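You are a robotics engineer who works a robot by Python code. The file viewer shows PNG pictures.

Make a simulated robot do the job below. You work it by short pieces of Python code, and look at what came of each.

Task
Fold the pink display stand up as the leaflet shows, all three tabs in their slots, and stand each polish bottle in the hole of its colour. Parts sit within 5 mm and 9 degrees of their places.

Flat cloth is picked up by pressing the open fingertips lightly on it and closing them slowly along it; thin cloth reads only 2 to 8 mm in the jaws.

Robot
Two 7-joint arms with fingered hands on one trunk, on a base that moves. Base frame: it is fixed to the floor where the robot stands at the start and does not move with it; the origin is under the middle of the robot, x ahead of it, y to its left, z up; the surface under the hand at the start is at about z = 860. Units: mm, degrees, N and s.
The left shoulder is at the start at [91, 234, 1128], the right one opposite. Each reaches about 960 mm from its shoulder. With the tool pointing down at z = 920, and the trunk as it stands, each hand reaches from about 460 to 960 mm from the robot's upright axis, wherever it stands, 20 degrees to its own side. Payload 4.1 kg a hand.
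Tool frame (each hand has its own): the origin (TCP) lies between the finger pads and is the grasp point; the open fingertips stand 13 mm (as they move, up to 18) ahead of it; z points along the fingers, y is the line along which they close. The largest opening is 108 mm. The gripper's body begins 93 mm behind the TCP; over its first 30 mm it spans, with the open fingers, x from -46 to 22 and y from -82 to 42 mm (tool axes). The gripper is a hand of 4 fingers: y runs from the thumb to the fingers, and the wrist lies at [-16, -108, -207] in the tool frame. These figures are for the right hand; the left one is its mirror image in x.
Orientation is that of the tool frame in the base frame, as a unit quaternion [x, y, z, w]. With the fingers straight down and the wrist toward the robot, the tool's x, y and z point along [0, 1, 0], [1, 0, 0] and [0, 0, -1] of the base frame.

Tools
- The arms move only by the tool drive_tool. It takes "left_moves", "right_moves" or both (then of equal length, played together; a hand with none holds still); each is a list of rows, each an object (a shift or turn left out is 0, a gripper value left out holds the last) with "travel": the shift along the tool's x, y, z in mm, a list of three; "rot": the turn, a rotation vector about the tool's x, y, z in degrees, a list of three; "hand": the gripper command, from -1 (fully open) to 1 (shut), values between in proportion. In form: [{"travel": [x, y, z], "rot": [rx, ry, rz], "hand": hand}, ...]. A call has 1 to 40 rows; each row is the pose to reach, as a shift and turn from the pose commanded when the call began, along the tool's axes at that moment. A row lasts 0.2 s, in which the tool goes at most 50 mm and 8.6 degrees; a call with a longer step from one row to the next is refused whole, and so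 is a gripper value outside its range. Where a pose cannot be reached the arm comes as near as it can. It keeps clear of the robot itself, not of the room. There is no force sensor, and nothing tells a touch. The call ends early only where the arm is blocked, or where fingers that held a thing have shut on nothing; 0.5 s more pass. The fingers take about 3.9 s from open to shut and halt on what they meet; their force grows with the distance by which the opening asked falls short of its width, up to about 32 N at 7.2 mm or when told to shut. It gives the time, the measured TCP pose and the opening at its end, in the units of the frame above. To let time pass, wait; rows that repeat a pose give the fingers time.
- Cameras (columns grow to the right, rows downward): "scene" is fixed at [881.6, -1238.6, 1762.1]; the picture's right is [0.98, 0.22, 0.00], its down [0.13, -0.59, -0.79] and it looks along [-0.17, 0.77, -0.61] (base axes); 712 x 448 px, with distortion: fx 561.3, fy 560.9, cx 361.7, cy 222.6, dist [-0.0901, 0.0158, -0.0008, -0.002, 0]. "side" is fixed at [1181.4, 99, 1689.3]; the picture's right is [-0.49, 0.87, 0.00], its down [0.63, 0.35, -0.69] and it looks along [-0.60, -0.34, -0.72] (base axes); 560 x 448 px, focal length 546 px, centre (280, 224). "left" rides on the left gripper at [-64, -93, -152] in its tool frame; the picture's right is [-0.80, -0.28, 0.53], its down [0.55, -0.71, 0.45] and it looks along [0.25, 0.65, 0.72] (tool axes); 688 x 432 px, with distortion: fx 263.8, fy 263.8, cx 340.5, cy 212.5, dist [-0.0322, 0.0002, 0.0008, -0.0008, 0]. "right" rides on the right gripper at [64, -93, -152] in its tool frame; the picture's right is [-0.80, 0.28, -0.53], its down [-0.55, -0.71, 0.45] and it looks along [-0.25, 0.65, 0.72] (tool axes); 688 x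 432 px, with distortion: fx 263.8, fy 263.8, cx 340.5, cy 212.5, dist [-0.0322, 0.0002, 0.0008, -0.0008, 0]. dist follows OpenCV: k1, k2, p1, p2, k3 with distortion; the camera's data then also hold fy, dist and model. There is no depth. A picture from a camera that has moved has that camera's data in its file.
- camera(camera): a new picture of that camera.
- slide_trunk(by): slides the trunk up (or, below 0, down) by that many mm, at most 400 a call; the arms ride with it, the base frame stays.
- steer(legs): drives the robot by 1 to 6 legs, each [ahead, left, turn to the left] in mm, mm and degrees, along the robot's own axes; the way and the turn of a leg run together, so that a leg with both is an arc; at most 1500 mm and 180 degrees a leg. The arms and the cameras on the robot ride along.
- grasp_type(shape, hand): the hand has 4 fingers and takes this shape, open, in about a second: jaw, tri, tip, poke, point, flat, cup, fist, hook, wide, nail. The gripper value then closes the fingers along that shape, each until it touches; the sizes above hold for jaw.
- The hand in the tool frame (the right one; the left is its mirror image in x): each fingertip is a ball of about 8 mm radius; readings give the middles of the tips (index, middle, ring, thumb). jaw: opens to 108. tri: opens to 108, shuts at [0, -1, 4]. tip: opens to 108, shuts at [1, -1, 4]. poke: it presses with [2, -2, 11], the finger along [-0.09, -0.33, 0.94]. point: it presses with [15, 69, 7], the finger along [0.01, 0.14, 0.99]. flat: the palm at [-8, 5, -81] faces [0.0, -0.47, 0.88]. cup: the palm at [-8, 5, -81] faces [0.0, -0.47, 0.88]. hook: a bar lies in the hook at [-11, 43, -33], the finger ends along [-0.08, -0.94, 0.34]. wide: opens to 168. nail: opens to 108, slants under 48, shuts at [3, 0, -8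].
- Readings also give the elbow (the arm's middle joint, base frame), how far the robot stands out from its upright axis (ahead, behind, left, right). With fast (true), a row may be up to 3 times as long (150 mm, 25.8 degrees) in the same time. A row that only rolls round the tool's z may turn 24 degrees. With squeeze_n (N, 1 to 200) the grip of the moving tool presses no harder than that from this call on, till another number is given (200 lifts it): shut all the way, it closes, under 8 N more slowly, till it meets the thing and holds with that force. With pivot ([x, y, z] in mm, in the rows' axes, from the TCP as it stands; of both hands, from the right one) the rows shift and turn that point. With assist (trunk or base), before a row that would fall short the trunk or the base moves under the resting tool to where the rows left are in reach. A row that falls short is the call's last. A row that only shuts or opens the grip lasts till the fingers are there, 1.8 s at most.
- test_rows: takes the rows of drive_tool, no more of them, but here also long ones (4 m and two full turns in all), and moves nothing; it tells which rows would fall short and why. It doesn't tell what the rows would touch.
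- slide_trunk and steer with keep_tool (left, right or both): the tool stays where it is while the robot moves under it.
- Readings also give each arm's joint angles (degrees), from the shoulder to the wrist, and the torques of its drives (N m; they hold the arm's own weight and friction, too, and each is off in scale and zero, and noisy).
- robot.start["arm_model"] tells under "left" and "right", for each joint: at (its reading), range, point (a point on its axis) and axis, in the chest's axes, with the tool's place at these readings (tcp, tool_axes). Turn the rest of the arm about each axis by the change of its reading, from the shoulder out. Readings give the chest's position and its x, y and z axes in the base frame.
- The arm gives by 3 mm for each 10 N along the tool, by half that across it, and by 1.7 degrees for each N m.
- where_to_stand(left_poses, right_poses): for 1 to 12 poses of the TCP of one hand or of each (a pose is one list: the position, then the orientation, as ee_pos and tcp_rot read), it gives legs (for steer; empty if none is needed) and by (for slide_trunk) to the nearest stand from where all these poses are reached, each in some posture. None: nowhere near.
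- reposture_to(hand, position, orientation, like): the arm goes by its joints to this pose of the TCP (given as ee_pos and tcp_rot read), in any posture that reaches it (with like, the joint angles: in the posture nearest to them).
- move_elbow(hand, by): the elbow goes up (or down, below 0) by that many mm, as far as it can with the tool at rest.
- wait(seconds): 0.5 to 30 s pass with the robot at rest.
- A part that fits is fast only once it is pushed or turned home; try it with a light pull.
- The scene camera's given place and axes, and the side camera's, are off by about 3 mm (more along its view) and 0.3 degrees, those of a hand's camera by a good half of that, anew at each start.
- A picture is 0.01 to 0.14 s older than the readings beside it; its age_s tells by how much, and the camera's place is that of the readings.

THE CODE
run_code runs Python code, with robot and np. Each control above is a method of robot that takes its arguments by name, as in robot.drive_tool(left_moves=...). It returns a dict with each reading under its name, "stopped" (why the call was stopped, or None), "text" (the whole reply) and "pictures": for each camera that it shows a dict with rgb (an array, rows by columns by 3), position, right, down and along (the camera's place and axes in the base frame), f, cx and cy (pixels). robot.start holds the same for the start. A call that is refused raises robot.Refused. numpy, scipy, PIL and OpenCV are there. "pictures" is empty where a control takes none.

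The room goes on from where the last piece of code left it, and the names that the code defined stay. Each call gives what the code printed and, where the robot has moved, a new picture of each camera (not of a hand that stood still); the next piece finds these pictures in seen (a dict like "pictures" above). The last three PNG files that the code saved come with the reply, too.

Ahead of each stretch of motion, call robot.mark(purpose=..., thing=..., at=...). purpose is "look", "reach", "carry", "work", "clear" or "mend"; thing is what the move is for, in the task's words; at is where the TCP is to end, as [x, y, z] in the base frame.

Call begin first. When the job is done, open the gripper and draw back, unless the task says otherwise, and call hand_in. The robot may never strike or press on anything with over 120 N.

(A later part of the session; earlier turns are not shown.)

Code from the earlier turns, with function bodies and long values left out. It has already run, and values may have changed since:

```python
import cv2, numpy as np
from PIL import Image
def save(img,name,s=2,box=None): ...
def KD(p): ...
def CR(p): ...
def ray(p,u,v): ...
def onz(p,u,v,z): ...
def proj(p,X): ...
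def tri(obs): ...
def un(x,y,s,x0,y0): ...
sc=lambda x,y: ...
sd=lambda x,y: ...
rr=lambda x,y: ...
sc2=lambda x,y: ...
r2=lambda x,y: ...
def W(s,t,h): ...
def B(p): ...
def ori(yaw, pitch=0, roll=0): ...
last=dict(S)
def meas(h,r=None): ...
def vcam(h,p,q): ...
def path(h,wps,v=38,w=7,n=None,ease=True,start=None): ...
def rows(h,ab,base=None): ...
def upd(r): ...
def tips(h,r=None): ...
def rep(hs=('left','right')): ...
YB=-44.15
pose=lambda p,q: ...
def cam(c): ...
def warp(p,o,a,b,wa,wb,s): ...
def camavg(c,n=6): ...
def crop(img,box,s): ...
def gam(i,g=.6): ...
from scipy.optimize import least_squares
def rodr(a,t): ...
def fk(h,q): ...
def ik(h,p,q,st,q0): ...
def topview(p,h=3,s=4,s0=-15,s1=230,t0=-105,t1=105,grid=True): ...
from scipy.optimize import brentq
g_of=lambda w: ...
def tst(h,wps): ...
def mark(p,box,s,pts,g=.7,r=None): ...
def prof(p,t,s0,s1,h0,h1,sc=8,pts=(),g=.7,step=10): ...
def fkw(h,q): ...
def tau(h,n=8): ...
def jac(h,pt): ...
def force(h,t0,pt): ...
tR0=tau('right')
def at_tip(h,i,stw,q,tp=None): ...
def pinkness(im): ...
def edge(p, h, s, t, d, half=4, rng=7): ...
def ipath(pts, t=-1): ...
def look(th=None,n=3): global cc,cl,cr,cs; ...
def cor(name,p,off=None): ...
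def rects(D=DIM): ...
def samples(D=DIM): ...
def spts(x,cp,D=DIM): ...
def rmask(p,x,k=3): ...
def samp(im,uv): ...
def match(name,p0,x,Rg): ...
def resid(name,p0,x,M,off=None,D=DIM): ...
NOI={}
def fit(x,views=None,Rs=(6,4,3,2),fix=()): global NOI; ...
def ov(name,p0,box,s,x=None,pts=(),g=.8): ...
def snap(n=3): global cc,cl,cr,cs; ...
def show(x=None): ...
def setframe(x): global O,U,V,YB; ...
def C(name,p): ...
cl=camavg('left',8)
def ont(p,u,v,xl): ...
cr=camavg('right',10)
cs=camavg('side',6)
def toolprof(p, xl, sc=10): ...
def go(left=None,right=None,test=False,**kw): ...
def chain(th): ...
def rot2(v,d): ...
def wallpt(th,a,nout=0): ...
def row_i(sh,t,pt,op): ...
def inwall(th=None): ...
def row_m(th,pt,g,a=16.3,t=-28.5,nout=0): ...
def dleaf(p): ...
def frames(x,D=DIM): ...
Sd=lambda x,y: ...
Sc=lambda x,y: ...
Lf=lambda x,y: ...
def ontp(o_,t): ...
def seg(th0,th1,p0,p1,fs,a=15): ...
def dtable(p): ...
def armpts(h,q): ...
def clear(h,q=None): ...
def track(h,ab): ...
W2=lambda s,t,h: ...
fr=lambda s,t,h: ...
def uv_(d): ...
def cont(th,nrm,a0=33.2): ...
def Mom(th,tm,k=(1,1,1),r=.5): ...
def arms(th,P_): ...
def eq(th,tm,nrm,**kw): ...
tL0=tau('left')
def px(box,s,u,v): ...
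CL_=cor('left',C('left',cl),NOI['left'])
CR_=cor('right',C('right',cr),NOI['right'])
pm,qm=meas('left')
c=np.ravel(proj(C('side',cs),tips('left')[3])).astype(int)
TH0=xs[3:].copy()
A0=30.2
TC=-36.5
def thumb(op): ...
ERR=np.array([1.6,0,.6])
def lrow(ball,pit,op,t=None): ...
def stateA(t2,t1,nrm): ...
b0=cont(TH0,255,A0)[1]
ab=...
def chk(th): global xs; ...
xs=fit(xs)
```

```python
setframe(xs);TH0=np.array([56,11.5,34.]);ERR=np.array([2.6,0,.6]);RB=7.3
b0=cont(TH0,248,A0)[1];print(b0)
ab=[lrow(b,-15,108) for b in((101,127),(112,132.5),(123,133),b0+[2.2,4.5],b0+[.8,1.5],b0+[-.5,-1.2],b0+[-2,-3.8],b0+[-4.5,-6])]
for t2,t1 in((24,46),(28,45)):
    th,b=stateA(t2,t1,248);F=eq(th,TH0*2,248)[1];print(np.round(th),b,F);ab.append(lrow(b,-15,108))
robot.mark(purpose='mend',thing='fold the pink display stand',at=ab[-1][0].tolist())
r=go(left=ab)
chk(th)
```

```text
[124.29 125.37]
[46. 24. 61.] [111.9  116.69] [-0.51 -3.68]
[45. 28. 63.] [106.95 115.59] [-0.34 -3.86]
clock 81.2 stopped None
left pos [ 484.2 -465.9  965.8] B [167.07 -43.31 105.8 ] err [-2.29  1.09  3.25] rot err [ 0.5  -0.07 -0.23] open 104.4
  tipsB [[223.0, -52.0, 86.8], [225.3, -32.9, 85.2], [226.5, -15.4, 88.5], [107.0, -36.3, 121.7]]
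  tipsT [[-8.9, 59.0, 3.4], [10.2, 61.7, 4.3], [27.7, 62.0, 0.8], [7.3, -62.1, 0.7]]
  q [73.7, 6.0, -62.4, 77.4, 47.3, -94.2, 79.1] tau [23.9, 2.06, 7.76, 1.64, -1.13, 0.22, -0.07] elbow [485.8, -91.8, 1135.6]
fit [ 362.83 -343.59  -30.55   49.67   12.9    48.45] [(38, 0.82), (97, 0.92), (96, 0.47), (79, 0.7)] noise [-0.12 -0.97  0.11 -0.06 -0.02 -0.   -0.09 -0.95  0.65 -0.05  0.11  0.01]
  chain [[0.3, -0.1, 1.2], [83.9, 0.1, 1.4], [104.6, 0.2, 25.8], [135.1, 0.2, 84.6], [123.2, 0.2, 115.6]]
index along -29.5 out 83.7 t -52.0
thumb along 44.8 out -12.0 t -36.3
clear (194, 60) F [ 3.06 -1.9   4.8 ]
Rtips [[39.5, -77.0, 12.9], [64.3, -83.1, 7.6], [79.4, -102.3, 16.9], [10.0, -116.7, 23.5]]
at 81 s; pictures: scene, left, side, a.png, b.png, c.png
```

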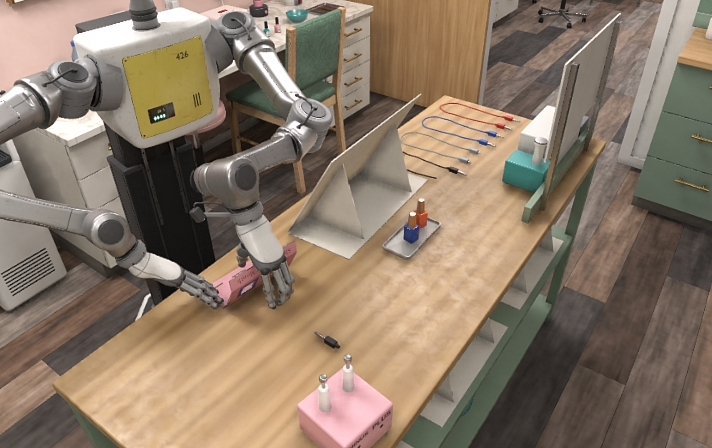

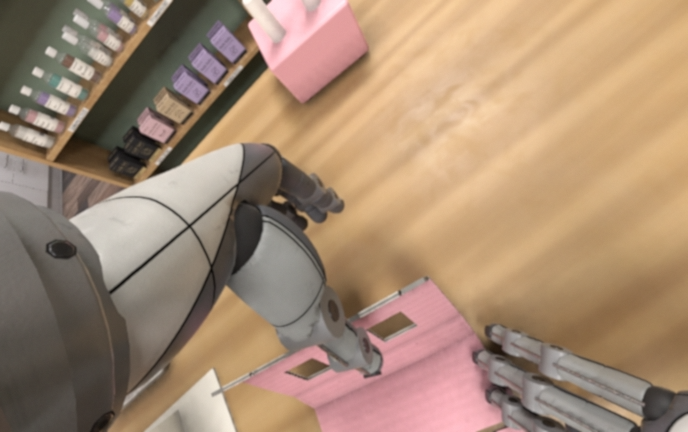

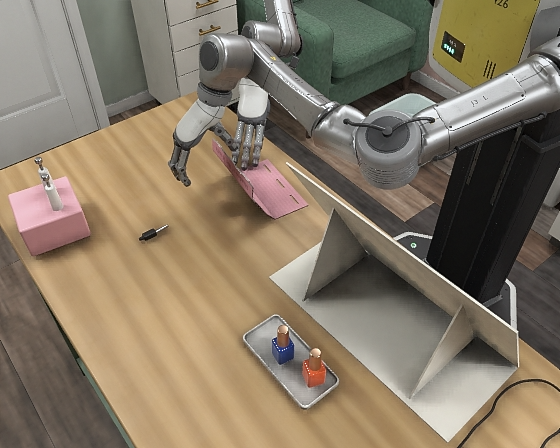

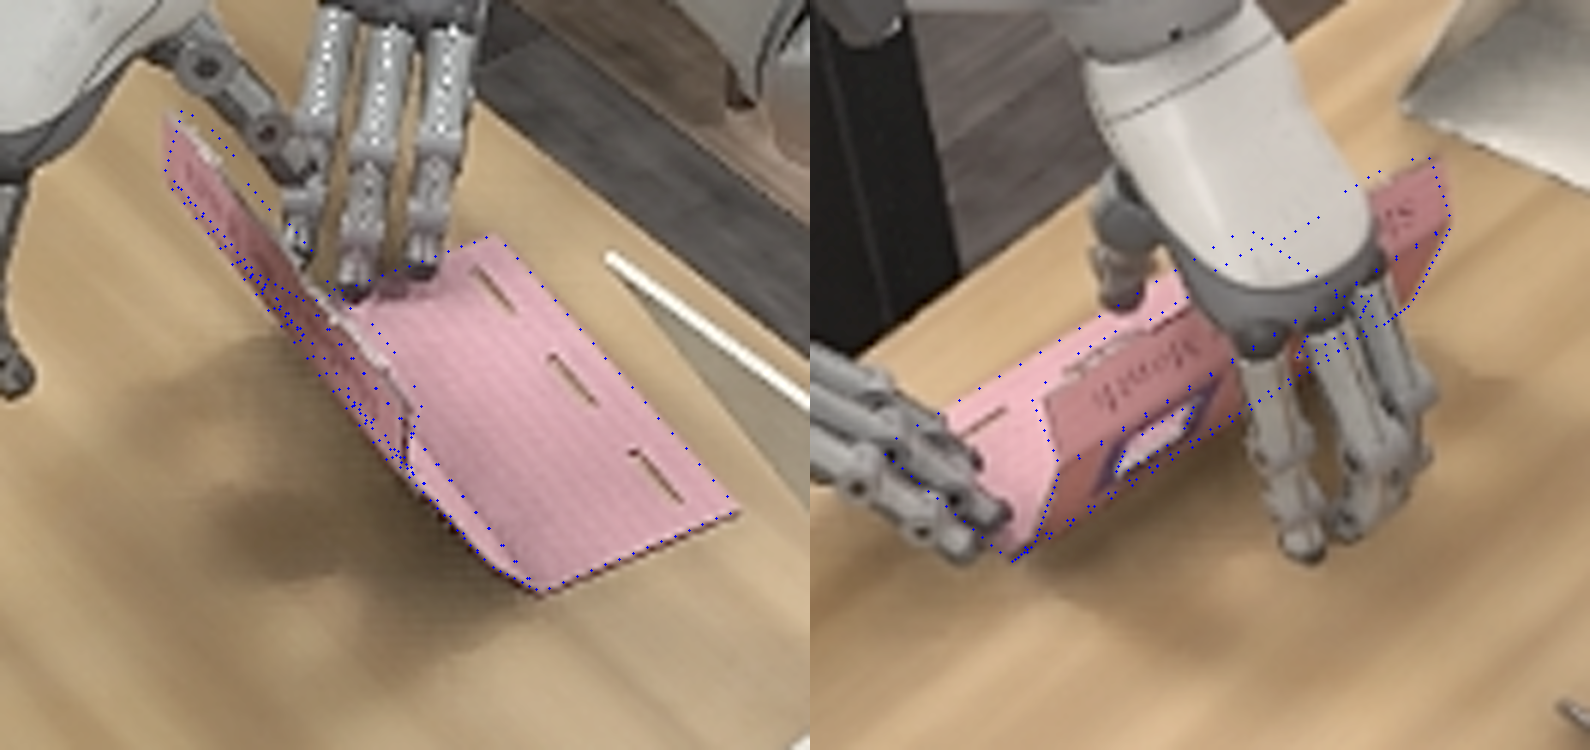

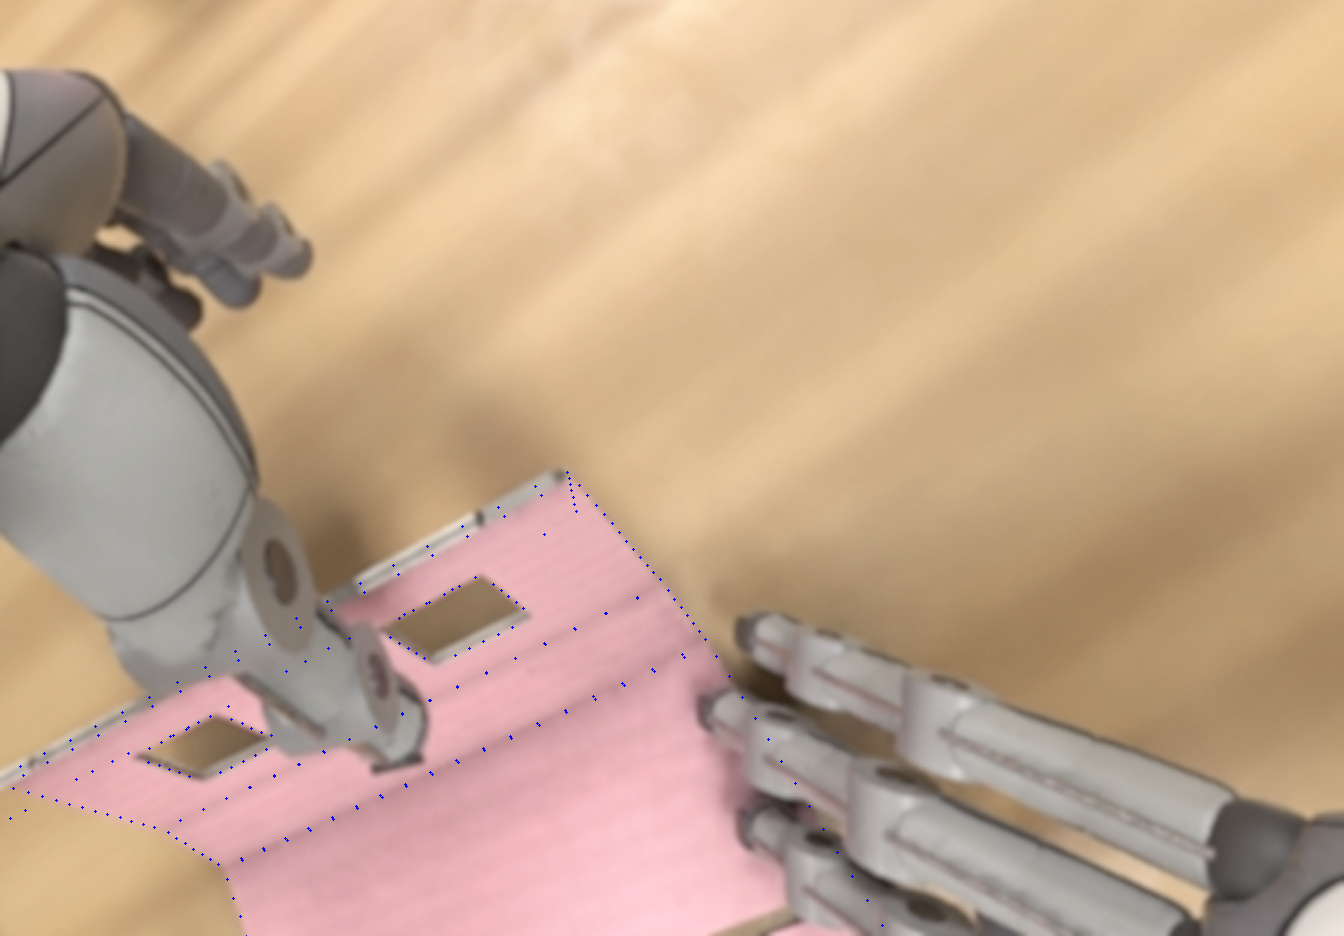

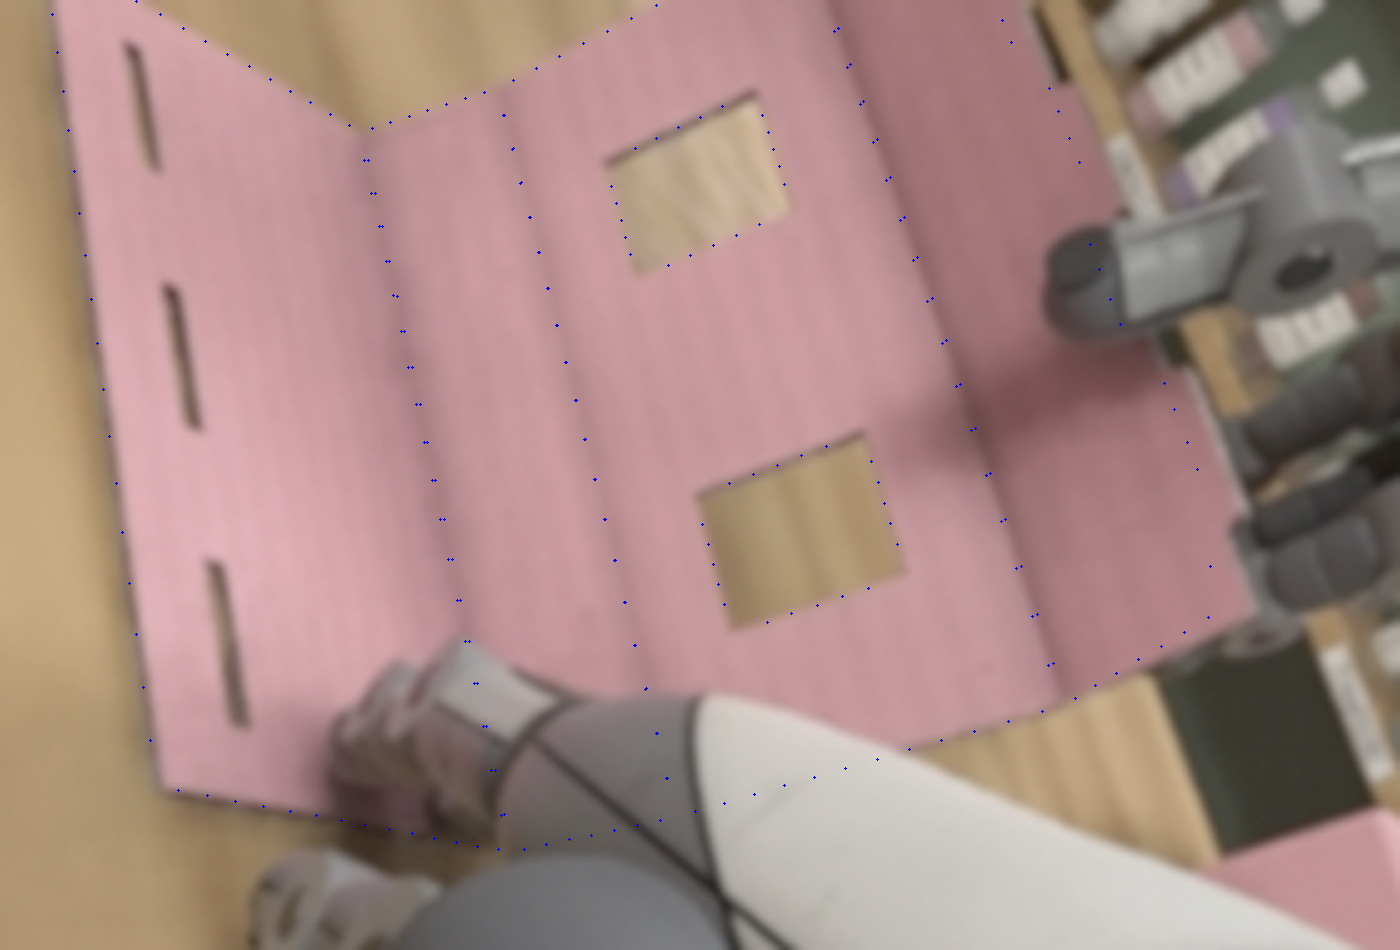

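```python
xs=fit(np.r_[xs[:3],50,13,36]);xs=fit(xs);show(xs);inwall()
print(wallpt(xs[3:],30.2,1.25))
```

```text
fit [ 362.79 -343.4   -30.64   49.95   13.06   32.96] [(42, 0.47), (93, 0.47), (102, 0.4), (74, 0.7)] noise [ 0.13 -0.32  0.03 -0.08 -0.05  0.01 -0.19 -1.04  0.53 -0.06  0.11  0.02]
  chain [[0.1, 0.1, 1.2], [83.8, 0.1, 1.4], [104.4, 0.2, 25.9], [134.4, 0.2, 84.9], [130.9, 0.2, 117.9]]
fit [ 362.83 -343.39  -30.65   50.05   12.92   32.99] [(41, 0.49), (93, 0.47), (102, 0.4), (74, 0.71)] noise [ 0.12 -0.31  0.03 -0.08 -0.05  0.01 -0.19 -1.07  0.53 -0.05  0.1   0.02]
  chain [[0.2, 0.1, 1.2], [83.8, 0.1, 1.4], [104.4, 0.2, 25.9], [134.4, 0.2, 84.9], [130.9, 0.2, 117.9]]
index along -7.1 out 89.1 t -52.0
thumb along 39.7 out -22.7 t -36.3
[131.84 114.74]
at 81 s; pictures: a.png, b.png, c.png
```

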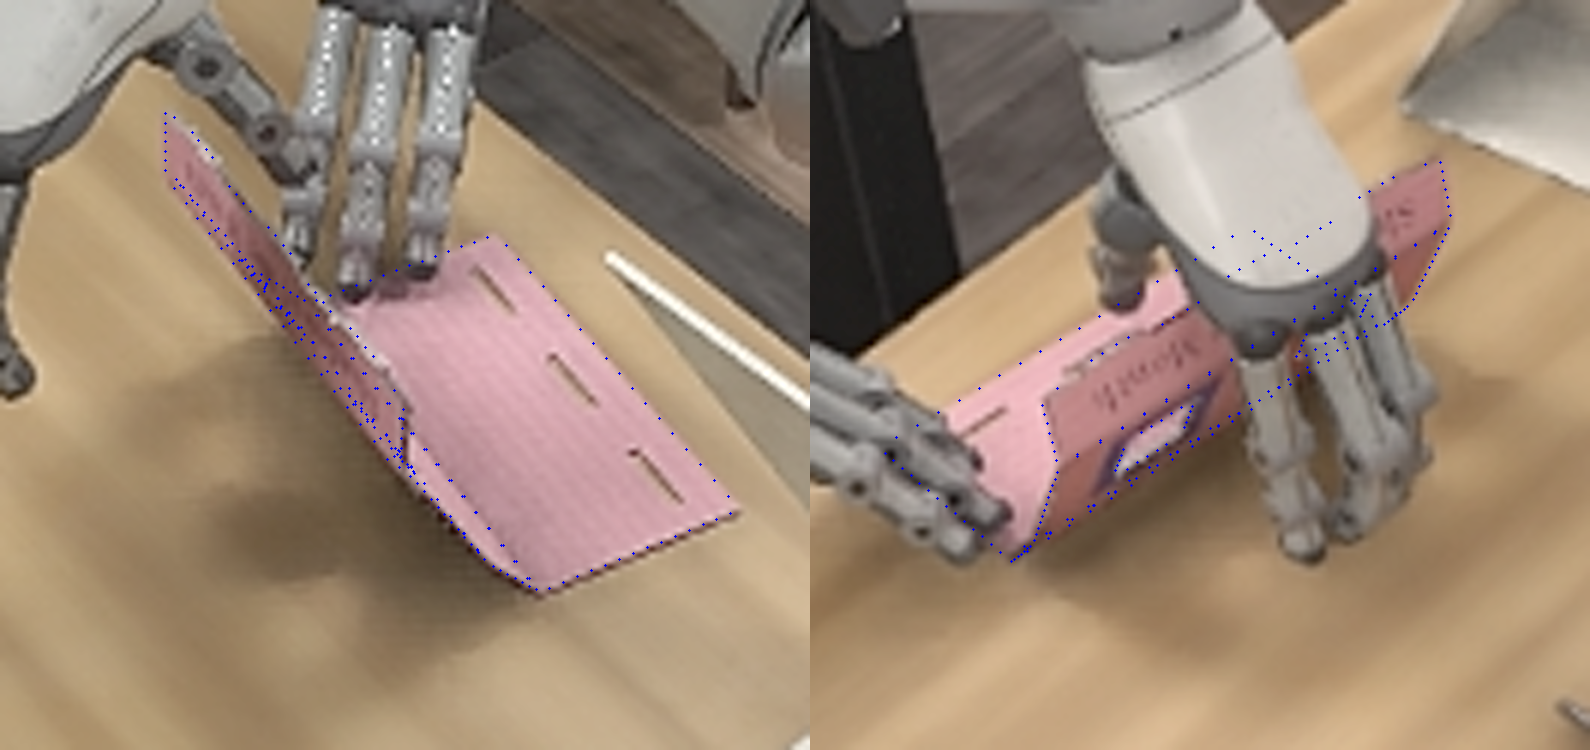

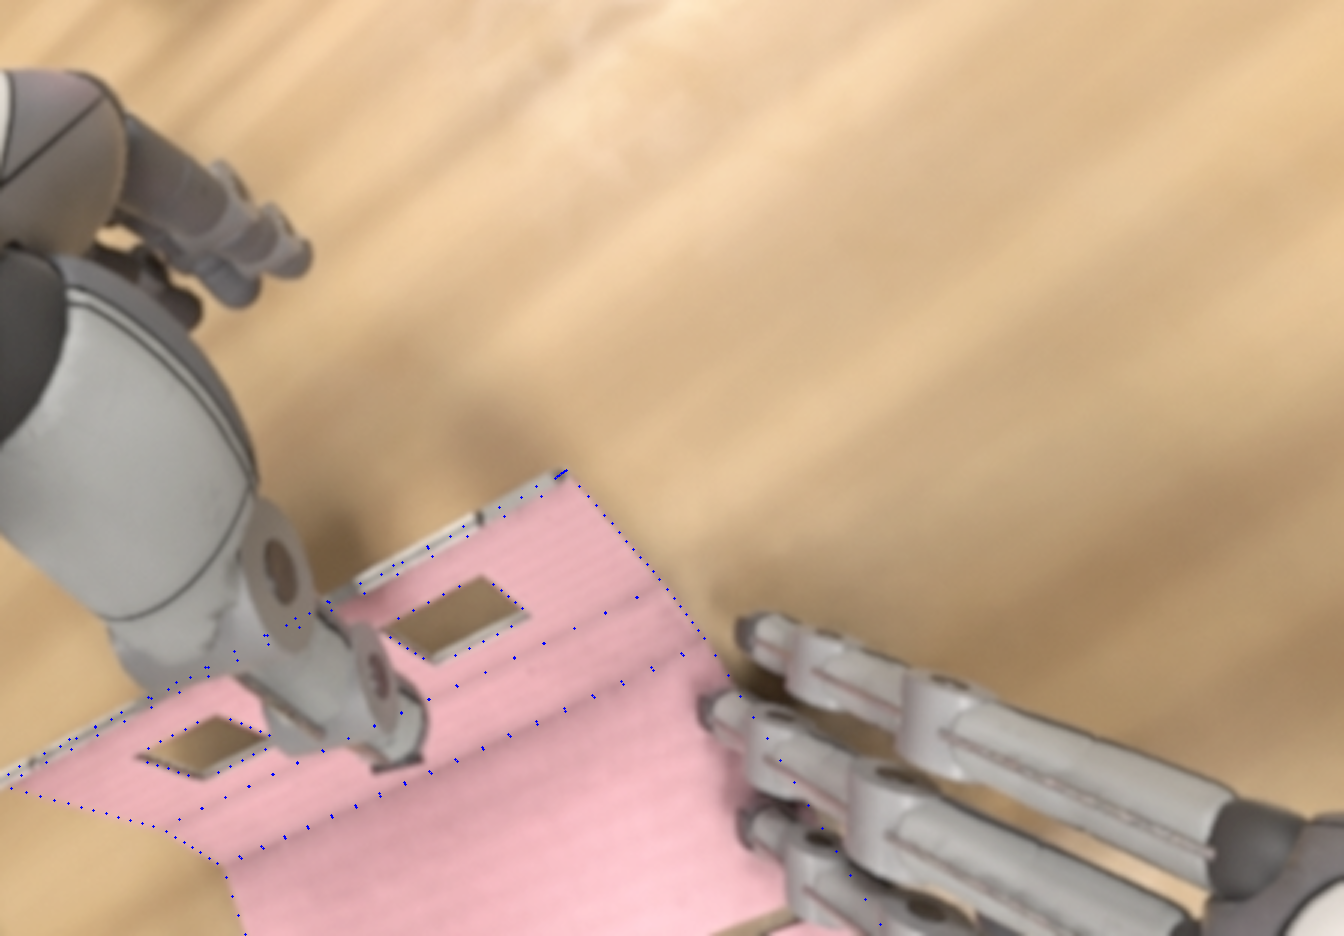

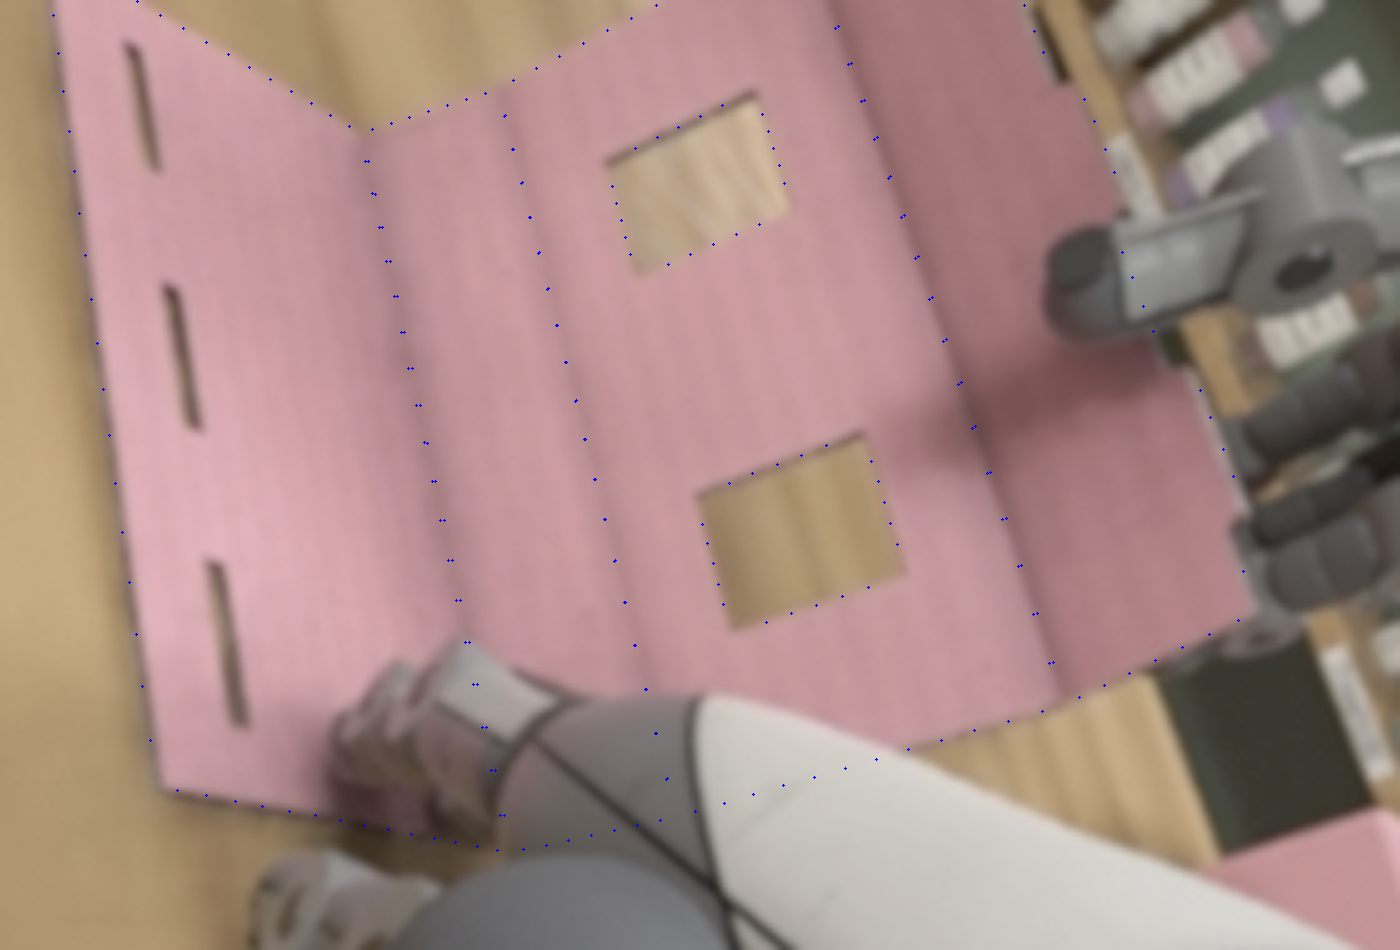

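```python
def thumb(op):
    u=(108-op)/108;return np.array([7.4-8.4*u,-62.3+53*u,1.2+2*u+18*u*(1-u)])
ERR=np.array([2.3,0,0.]);TH0=xs[3:].copy()
ab=[lrow(b,-15,108) for b in((113,127),(129,130),(140,127),(140,122),(137.5,119.8),(134,119.7),(130,120.3))]
robot.mark(purpose='mend',thing='fold the pink display stand',at=ab[-1][0].tolist())
r=go(left=ab)
chk((50,16,38))
c=np.ravel(proj(C('right',cr),tips('left')[3])).astype(int);Image.fromarray(ov('right',cr,(c[0]-55,c[1]-40,min(c[0]+65,688),c[1]+40),10,xs,pts=[tips('left')[3]],g=.6)).save('c.png')
```

```text
clock 83.5 stopped None
left pos [ 505.9 -477.6  965.3] B [191.7 -42.3 105.3] err [-1.09  1.6  -0.03] rot err [ 0.24 -0.08 -0.23] open 105.6
  tipsB [[247.8, -51.0, 86.5], [250.1, -31.9, 84.9], [251.2, -14.4, 88.2], [131.7, -36.2, 118.6]]
  tipsT [[-8.9, 59.0, 3.4], [10.2, 61.7, 4.3], [27.7, 62.0, 0.8], [6.3, -61.4, 2.9]]
  q [75.6, 5.4, -62.8, 71.9, 48.5, -91.1, 76.2] tau [26.46, 2.63, 7.73, 1.02, -1.14, 0.09, -0.21] elbow [483.8, -96.6, 1146.9]
fit [ 362.55 -343.39  -30.57   53.39   12.16   40.08] [(30, 0.75), (95, 0.39), (100, 0.38), (40, 0.37)] noise [ 0.24  0.3  -0.46  0.05 -0.09 -0.   -0.2  -0.73  0.24 -0.09  0.11  0.03]
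  chain [[-0.1, -0.1, 1.2], [83.6, 0.1, 1.4], [102.7, 0.2, 27.1], [130.0, 0.2, 87.4], [121.1, 0.2, 119.4]]
index along -32.3 out 113.7 t -51.0
thumb along 29.9 out 10.5 t -36.2
clear (206, 57) F [ 1.72 -1.17  2.35]
Rtips [[39.5, -77.1, 12.9], [64.4, -83.2, 7.6], [79.5, -102.4, 16.9], [10.0, -116.7, 23.5]]
at 84 s; pictures: scene, left, side, a.png, b.png, c.png
```

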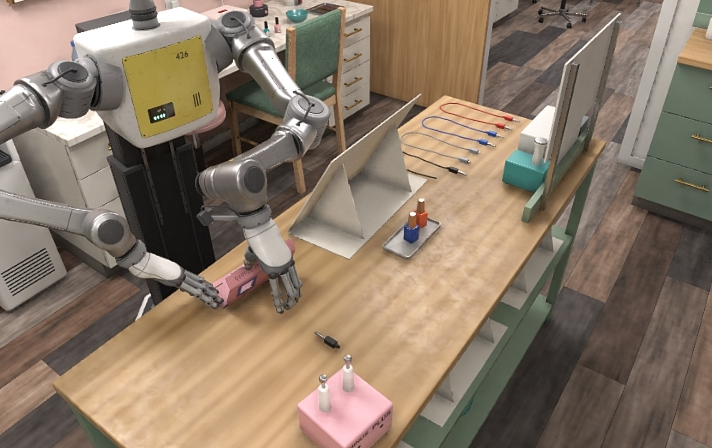

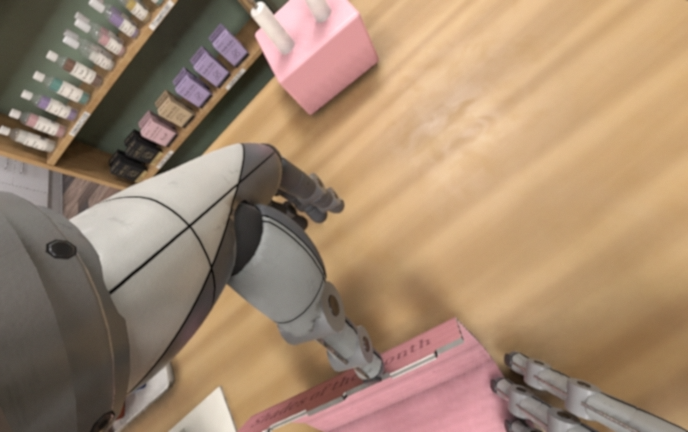

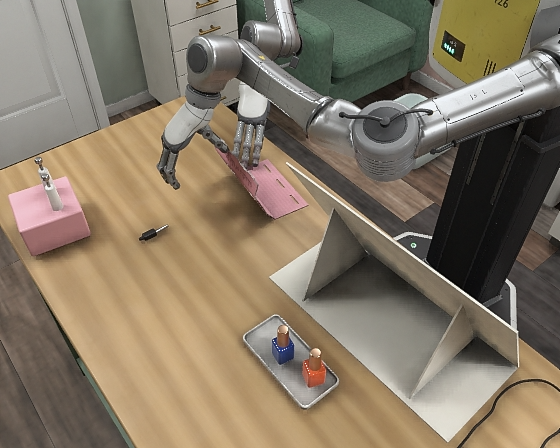

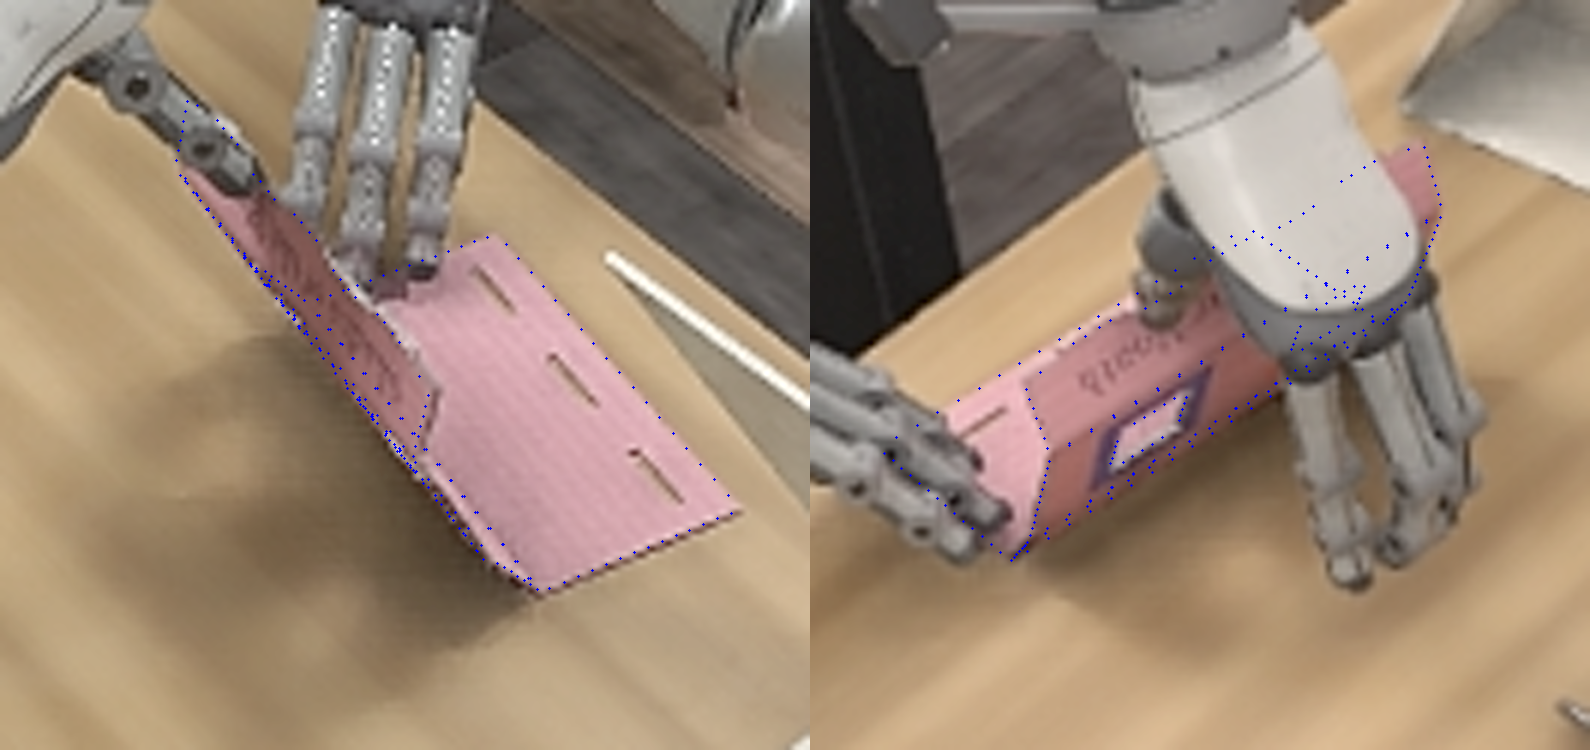

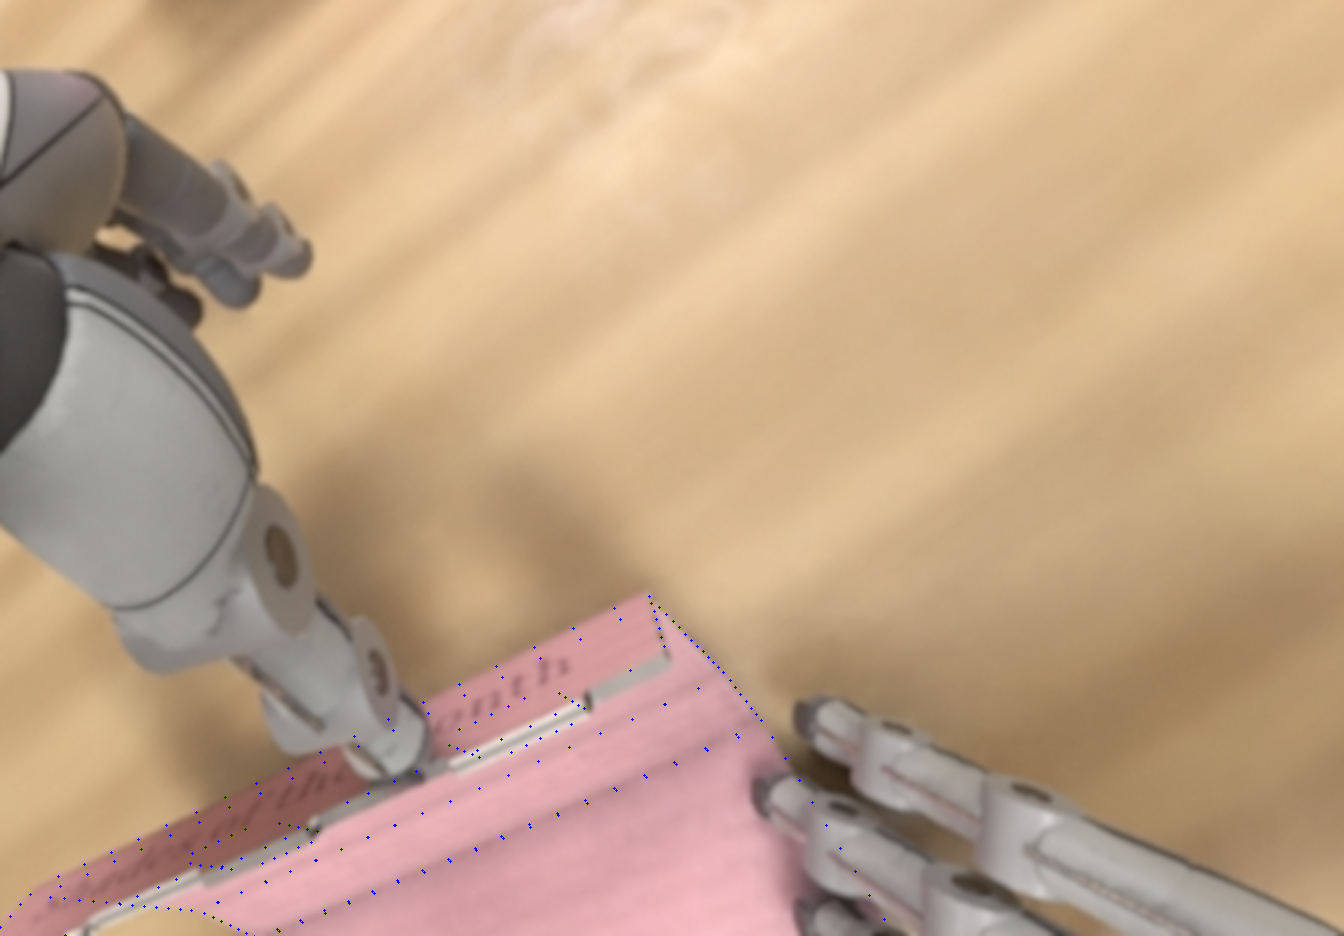

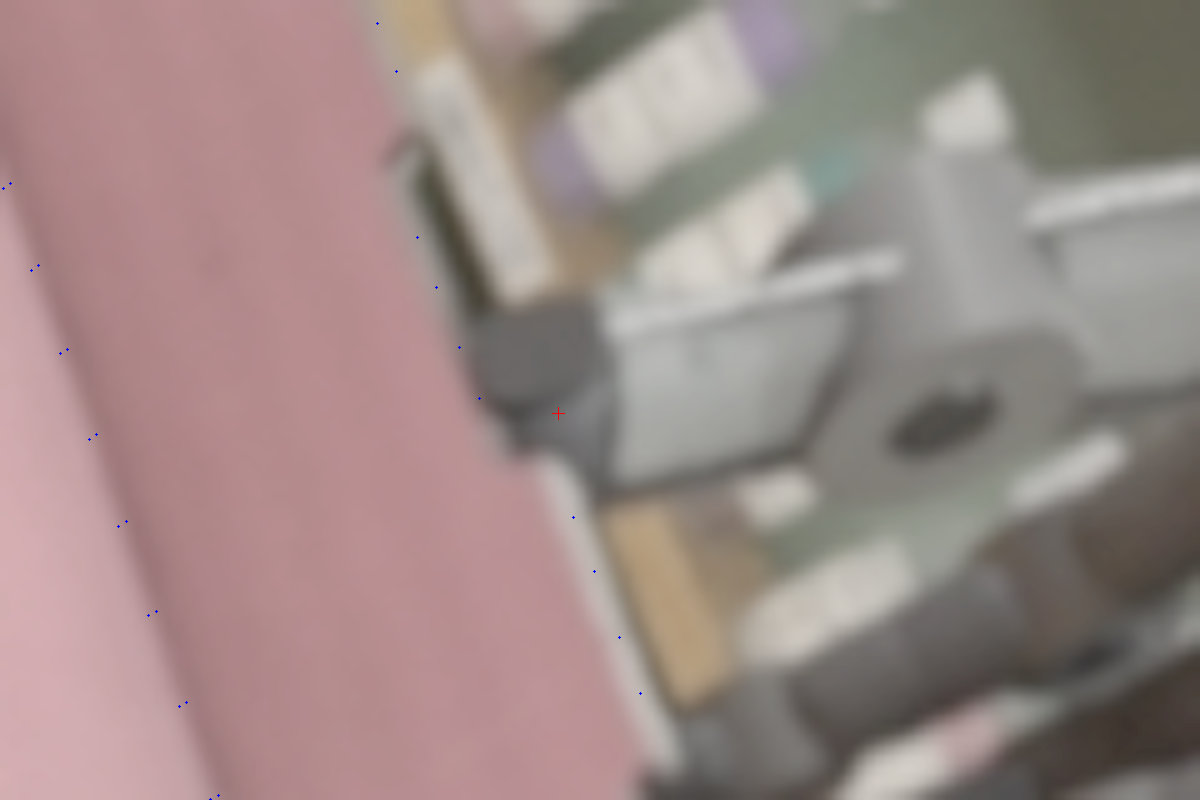

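```python
from scipy.optimize import fsolve
RB=7.3
def ballf(th,a): return wallpt(th,a,1.25+RB)
def simf(balls,th0,a0,tp,k=(1,1,1),mu=1.,rotH=None,r=.5,pr=False):
    th=np.array(th0,float);a=a0;tm=np.array(tp)/r;out=[];al=0;b_=ballf(th,a);am=np.arctan(mu);rh_=0 if rotH is None else rotH[0]
    for j,bb in enumerate(balls):
        b1=b_.copy();rh1=rh_;rh2=0 if rotH is None else rotH[j+1]
        for u in np.linspace(0,1,7)[1:]:
            b_=b1+(np.array(bb)-b1)*u;rh=rh1+(rh2-rh1)*u;ph0=th.sum()-rh_;rh_=rh
            def res(x,mode):
                t=x[:3];P_=wallpt(t,x[3],1.25);F=x[4]*uv_(t.sum()+90)+x[5]*uv_(t.sum()+180)
                c=x[3]-(a-RB*np.radians(t.sum()-rh-ph0)) if mode==0 else x[5]-mode*mu*x[4]
                return np.r_[ballf(t,x[3])-b_,(arms(t,P_)@F-Mom(t,tm,k,r))/10,c]
            x=least_squares(res,np.r_[th,a,1,0],args=(0,)).x
            if abs(x[5])>mu*x[4]: x=least_squares(res,np.r_[th,a,1,0],args=(np.sign(x[5]),)).x
            th=x[:3];a=x[3];tm=np.maximum(tm,th)
        F=x[4]*uv_(th.sum()+90)+x[5]*uv_(th.sum()+180)
        out.append(np.r_[th,a,np.degrees(np.arctan2(x[5],x[4])),F,chain(th)[3]])
    return np.array(out)
balls=[(118,122.5),(102,125),(86,124),(70,120),(55,113),(42,103),(31,90),(23,76),(17,62)]
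for k_ in((1,1,1),(1,2.5,1),(1,3,3)):
    for mu in(.15,1.2):
        print(k_,mu);print(simf(balls,(53.4,14,38),29.9,(52,13,33),k_,mu).round(1))
```

```text
(1, 1, 1) 0.15
[[ 56.9  16.9  34.3  29.9  -8.5  -0.1  -0.  108.8 123. ]
 [ 61.3  20.5  35.5  29.8  -8.5  -0.3  -0.1  92.8 124.1]
 [ 65.6  24.5  37.   28.2   0.8  -0.4  -0.3  76.1 122.8]
 [ 69.   30.6  38.4  26.1   5.7  -0.4  -0.6  59.  118.4]
 [ 71.7  38.1  39.5  23.4   8.2  -0.4  -0.9  42.2 110.6]
 [ 74.3  46.8  40.2  19.6   8.5  -0.2  -1.2  26.4  99.3]
 [ 76.3  57.5  40.3  15.    8.5   0.1  -1.6  12.   83.4]
 [ 77.2  69.4  40.   11.3   8.5   0.5  -2.    2.2  65. ]
 [ 77.8  80.6  39.8   9.4   7.1   1.   -2.2  -3.   46.4]]
(1, 1, 1) 1.2
[[ 57.1  16.7  33.9  29.8 -50.2  -0.1   0.1 108.8 123.1]
 [ 61.8  20.1  34.7  29.5 -50.2  -0.3   0.1  92.7 124.5]
 [ 65.7  24.5  37.   28.1   0.1  -0.4  -0.3  76.1 122.9]
 [ 67.9  31.5  39.5  26.7  17.6  -0.3  -0.8  59.4 117.9]
 [ 69.   40.3  41.9  25.1  22.3  -0.1  -1.3  43.8 109.4]
 [ 68.7  50.9  44.8  23.4  23.5   0.3  -1.8  30.3  97.4]
 [ 67.5  63.3  47.5  21.6  22.    0.9  -2.3  19.2  81.8]
 [ 66.3  75.3  49.5  20.   19.5   1.5  -2.5  11.7  65. ]
 [ 66.7  85.7  50.2  18.5  16.7   2.1  -2.5   6.7  48.5]]
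(1, 2.5, 1) 0.15
[[ 58.3  15.   34.6  29.6  -8.5  -0.2  -0.  108.8 123.3]
 [ 64.1  16.8  36.2  29.1  -8.5  -0.3  -0.1  92.5 124.8]
 [ 69.8  19.   38.5  27.1   7.4  -0.5  -0.5  75.5 123.7]
 [ 76.3  21.4  40.3  23.8   8.5  -0.6  -0.9  57.3 120. ]
 [ 83.6  24.   41.4  18.9   8.5  -0.6  -1.4  38.3 113.1]
 [ 91.4  27.8  40.3  11.9   8.5  -0.4  -2.   19.1 102.4]
 [ 99.6  33.6  35.7   3.4   8.5  -0.1  -2.7   0.1  87.4]
 [109.5  36.9  28.3  -4.7   8.5   0.2  -3.2 -15.5  70.9]
 [120.   38.2  21.5 -11.    8.5   0.5  -3.4 -27.3  53.7]]
(1, 2.5, 1) 1.2
[[ 58.5  14.9  34.1  29.5 -50.2  -0.2   0.1 108.7 123.5]
 [ 64.5  16.6  35.1  28.8 -50.2  -0.3   0.1  92.4 125.1]
 [ 69.4  19.2  39.4  27.3  17.1  -0.5  -0.7  75.7 123.4]
 [ 73.8  22.5  45.9  25.5  27.7  -0.3  -1.9  58.7 117.9]
 [ 77.4  27.2  53.8  23.5  24.7   0.2  -3.3  42.8 108.7]
 [ 78.1  36.2  60.8  21.3  18.3   1.1  -4.5  29.5  95.5]
 [ 77.8  47.9  67.9  19.    9.8   2.4  -5.6  19.2  78.4]
 [ 77.3  59.9  73.7  16.8   1.1   3.9  -6.2  13.3  60.2]
 [ 77.2  71.7  75.6  15.   -3.9   5.4  -6.3  10.1  43.2]]
(1, 3, 3) 0.15
[[ 58.8  14.8  33.6  29.4  -8.5  -0.2  -0.  108.7 123.6]
 [ 65.   16.4  34.1  28.6  -8.5  -0.4  -0.1  92.3 125.5]
 [ 71.3  18.3  34.9  26.2   8.5  -0.5  -0.5  75.  124.9]
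 [ 78.4  20.3  35.3  22.6   8.5  -0.6  -0.8  56.5 121.7]
 [ 86.1  22.5  35.5  17.7   8.5  -0.7  -1.3  37.4 115.2]
 [ 94.6  24.8  35.1  10.9   8.5  -0.6  -1.9  18.2 104.9]
 [103.7  28.6  33.6   2.3   8.5  -0.3  -2.8  -1.   89.2]
 [114.7  30.6  30.6  -6.8   8.5   0.3  -3.4 -17.5  70.4]
 [125.7  32.   27.2 -14.3   8.5   0.9  -3.9 -29.6  49.5]]
(1, 3, 3) 1.2
[[ 58.9  14.7  33.4  29.3 -50.2  -0.2   0.1 108.7 123.7]
 [ 65.3  16.2  33.7  28.5 -50.2  -0.3   0.2  92.3 125.6]
 [ 69.4  19.9  37.3  27.   42.2  -0.4  -2.2  75.5 123.9]
 [ 72.4  25.4  42.1  25.3  42.4   0.2  -5.   58.5 118.5]
 [ 73.1  34.8  45.2  23.7  38.2   1.3  -6.7  42.6 109.7]
 [ 72.1  46.6  47.9  21.9  33.4   2.9  -7.9  29.1  97.3]
 [ 70.2  60.2  50.1  20.2  28.5   4.8  -8.6  18.   81.3]
 [ 68.7  73.1  51.5  18.5  24.5   6.8  -8.8  10.7  64.3]
 [ 68.8  83.9  52.   17.1  21.6   8.8  -8.4   5.9  47.5]]
at 84 s; pictures: none, as the robot has not moved
```

```python
def thumb(op):
    u=(108-op)/108;return np.array([6.5-7.5*u,-62.1+53*u,2.6+.6*u+18*u*(1-u)])
ERR=np.array([1.5,-.5,0.]);TC=-36
ab=[lrow(b,-15,108) for b in((126,119.8),(116,121.7),(103,123),(89,122.6),(77,120.6),(70,118.6))]
robot.mark(purpose='work',thing='fold the pink display stand',at=ab[-1][0].tolist())
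r=go(left=ab)
chk((70,28,43))
```

```text
clock 85.2 stopped None
left pos [ 452.3 -445.4  965.3] B [129.17 -41.97 105.3 ] err [-2.99  1.03  0.26] rot err [ 0.4  -0.16 -0.48] open 108.0
  tipsB [[185.2, -50.4, 86.4], [187.4, -31.3, 84.8], [188.5, -13.8, 88.1], [68.1, -34.6, 121.6]]
  tipsT [[-8.9, 59.0, 3.4], [10.2, 61.7, 4.3], [27.7, 62.0, 0.8], [7.9, -63.1, 0.5]]
  q [74.9, 9.5, -67.5, 87.2, 51.2, -95.1, 87.8] tau [23.74, 3.58, 8.94, 0.01, -1.47, -0.27, -0.29] elbow [501.6, -75.6, 1149.6]
fit [ 362.67 -343.86  -30.42   77.94   19.18   44.74] [(54, 0.53), (94, 0.61), (80, 0.54), (34, 0.49)] noise [ 0.01  0.14 -0.34  0.06 -0.06 -0.09 -0.18 -0.49  0.55 -0.12  0.11  0.04]
  chain [[0.3, -0.4, 1.2], [84.0, 0.0, 1.5], [90.7, 0.0, 32.9], [82.4, -0.0, 98.6], [56.3, -0.1, 119.1]]
index along -88.6 out 54.8 t -50.4
thumb along 25.2 out 10.1 t -34.6
clear (205, 62) F [ 0.57 -0.64  0.67]
Rtips [[39.6, -77.0, 13.3], [64.5, -83.1, 8.1], [79.5, -102.3, 17.4], [10.1, -116.7, 23.9]]
at 85 s; pictures: scene, left, side, a.png, b.png, c.png
```

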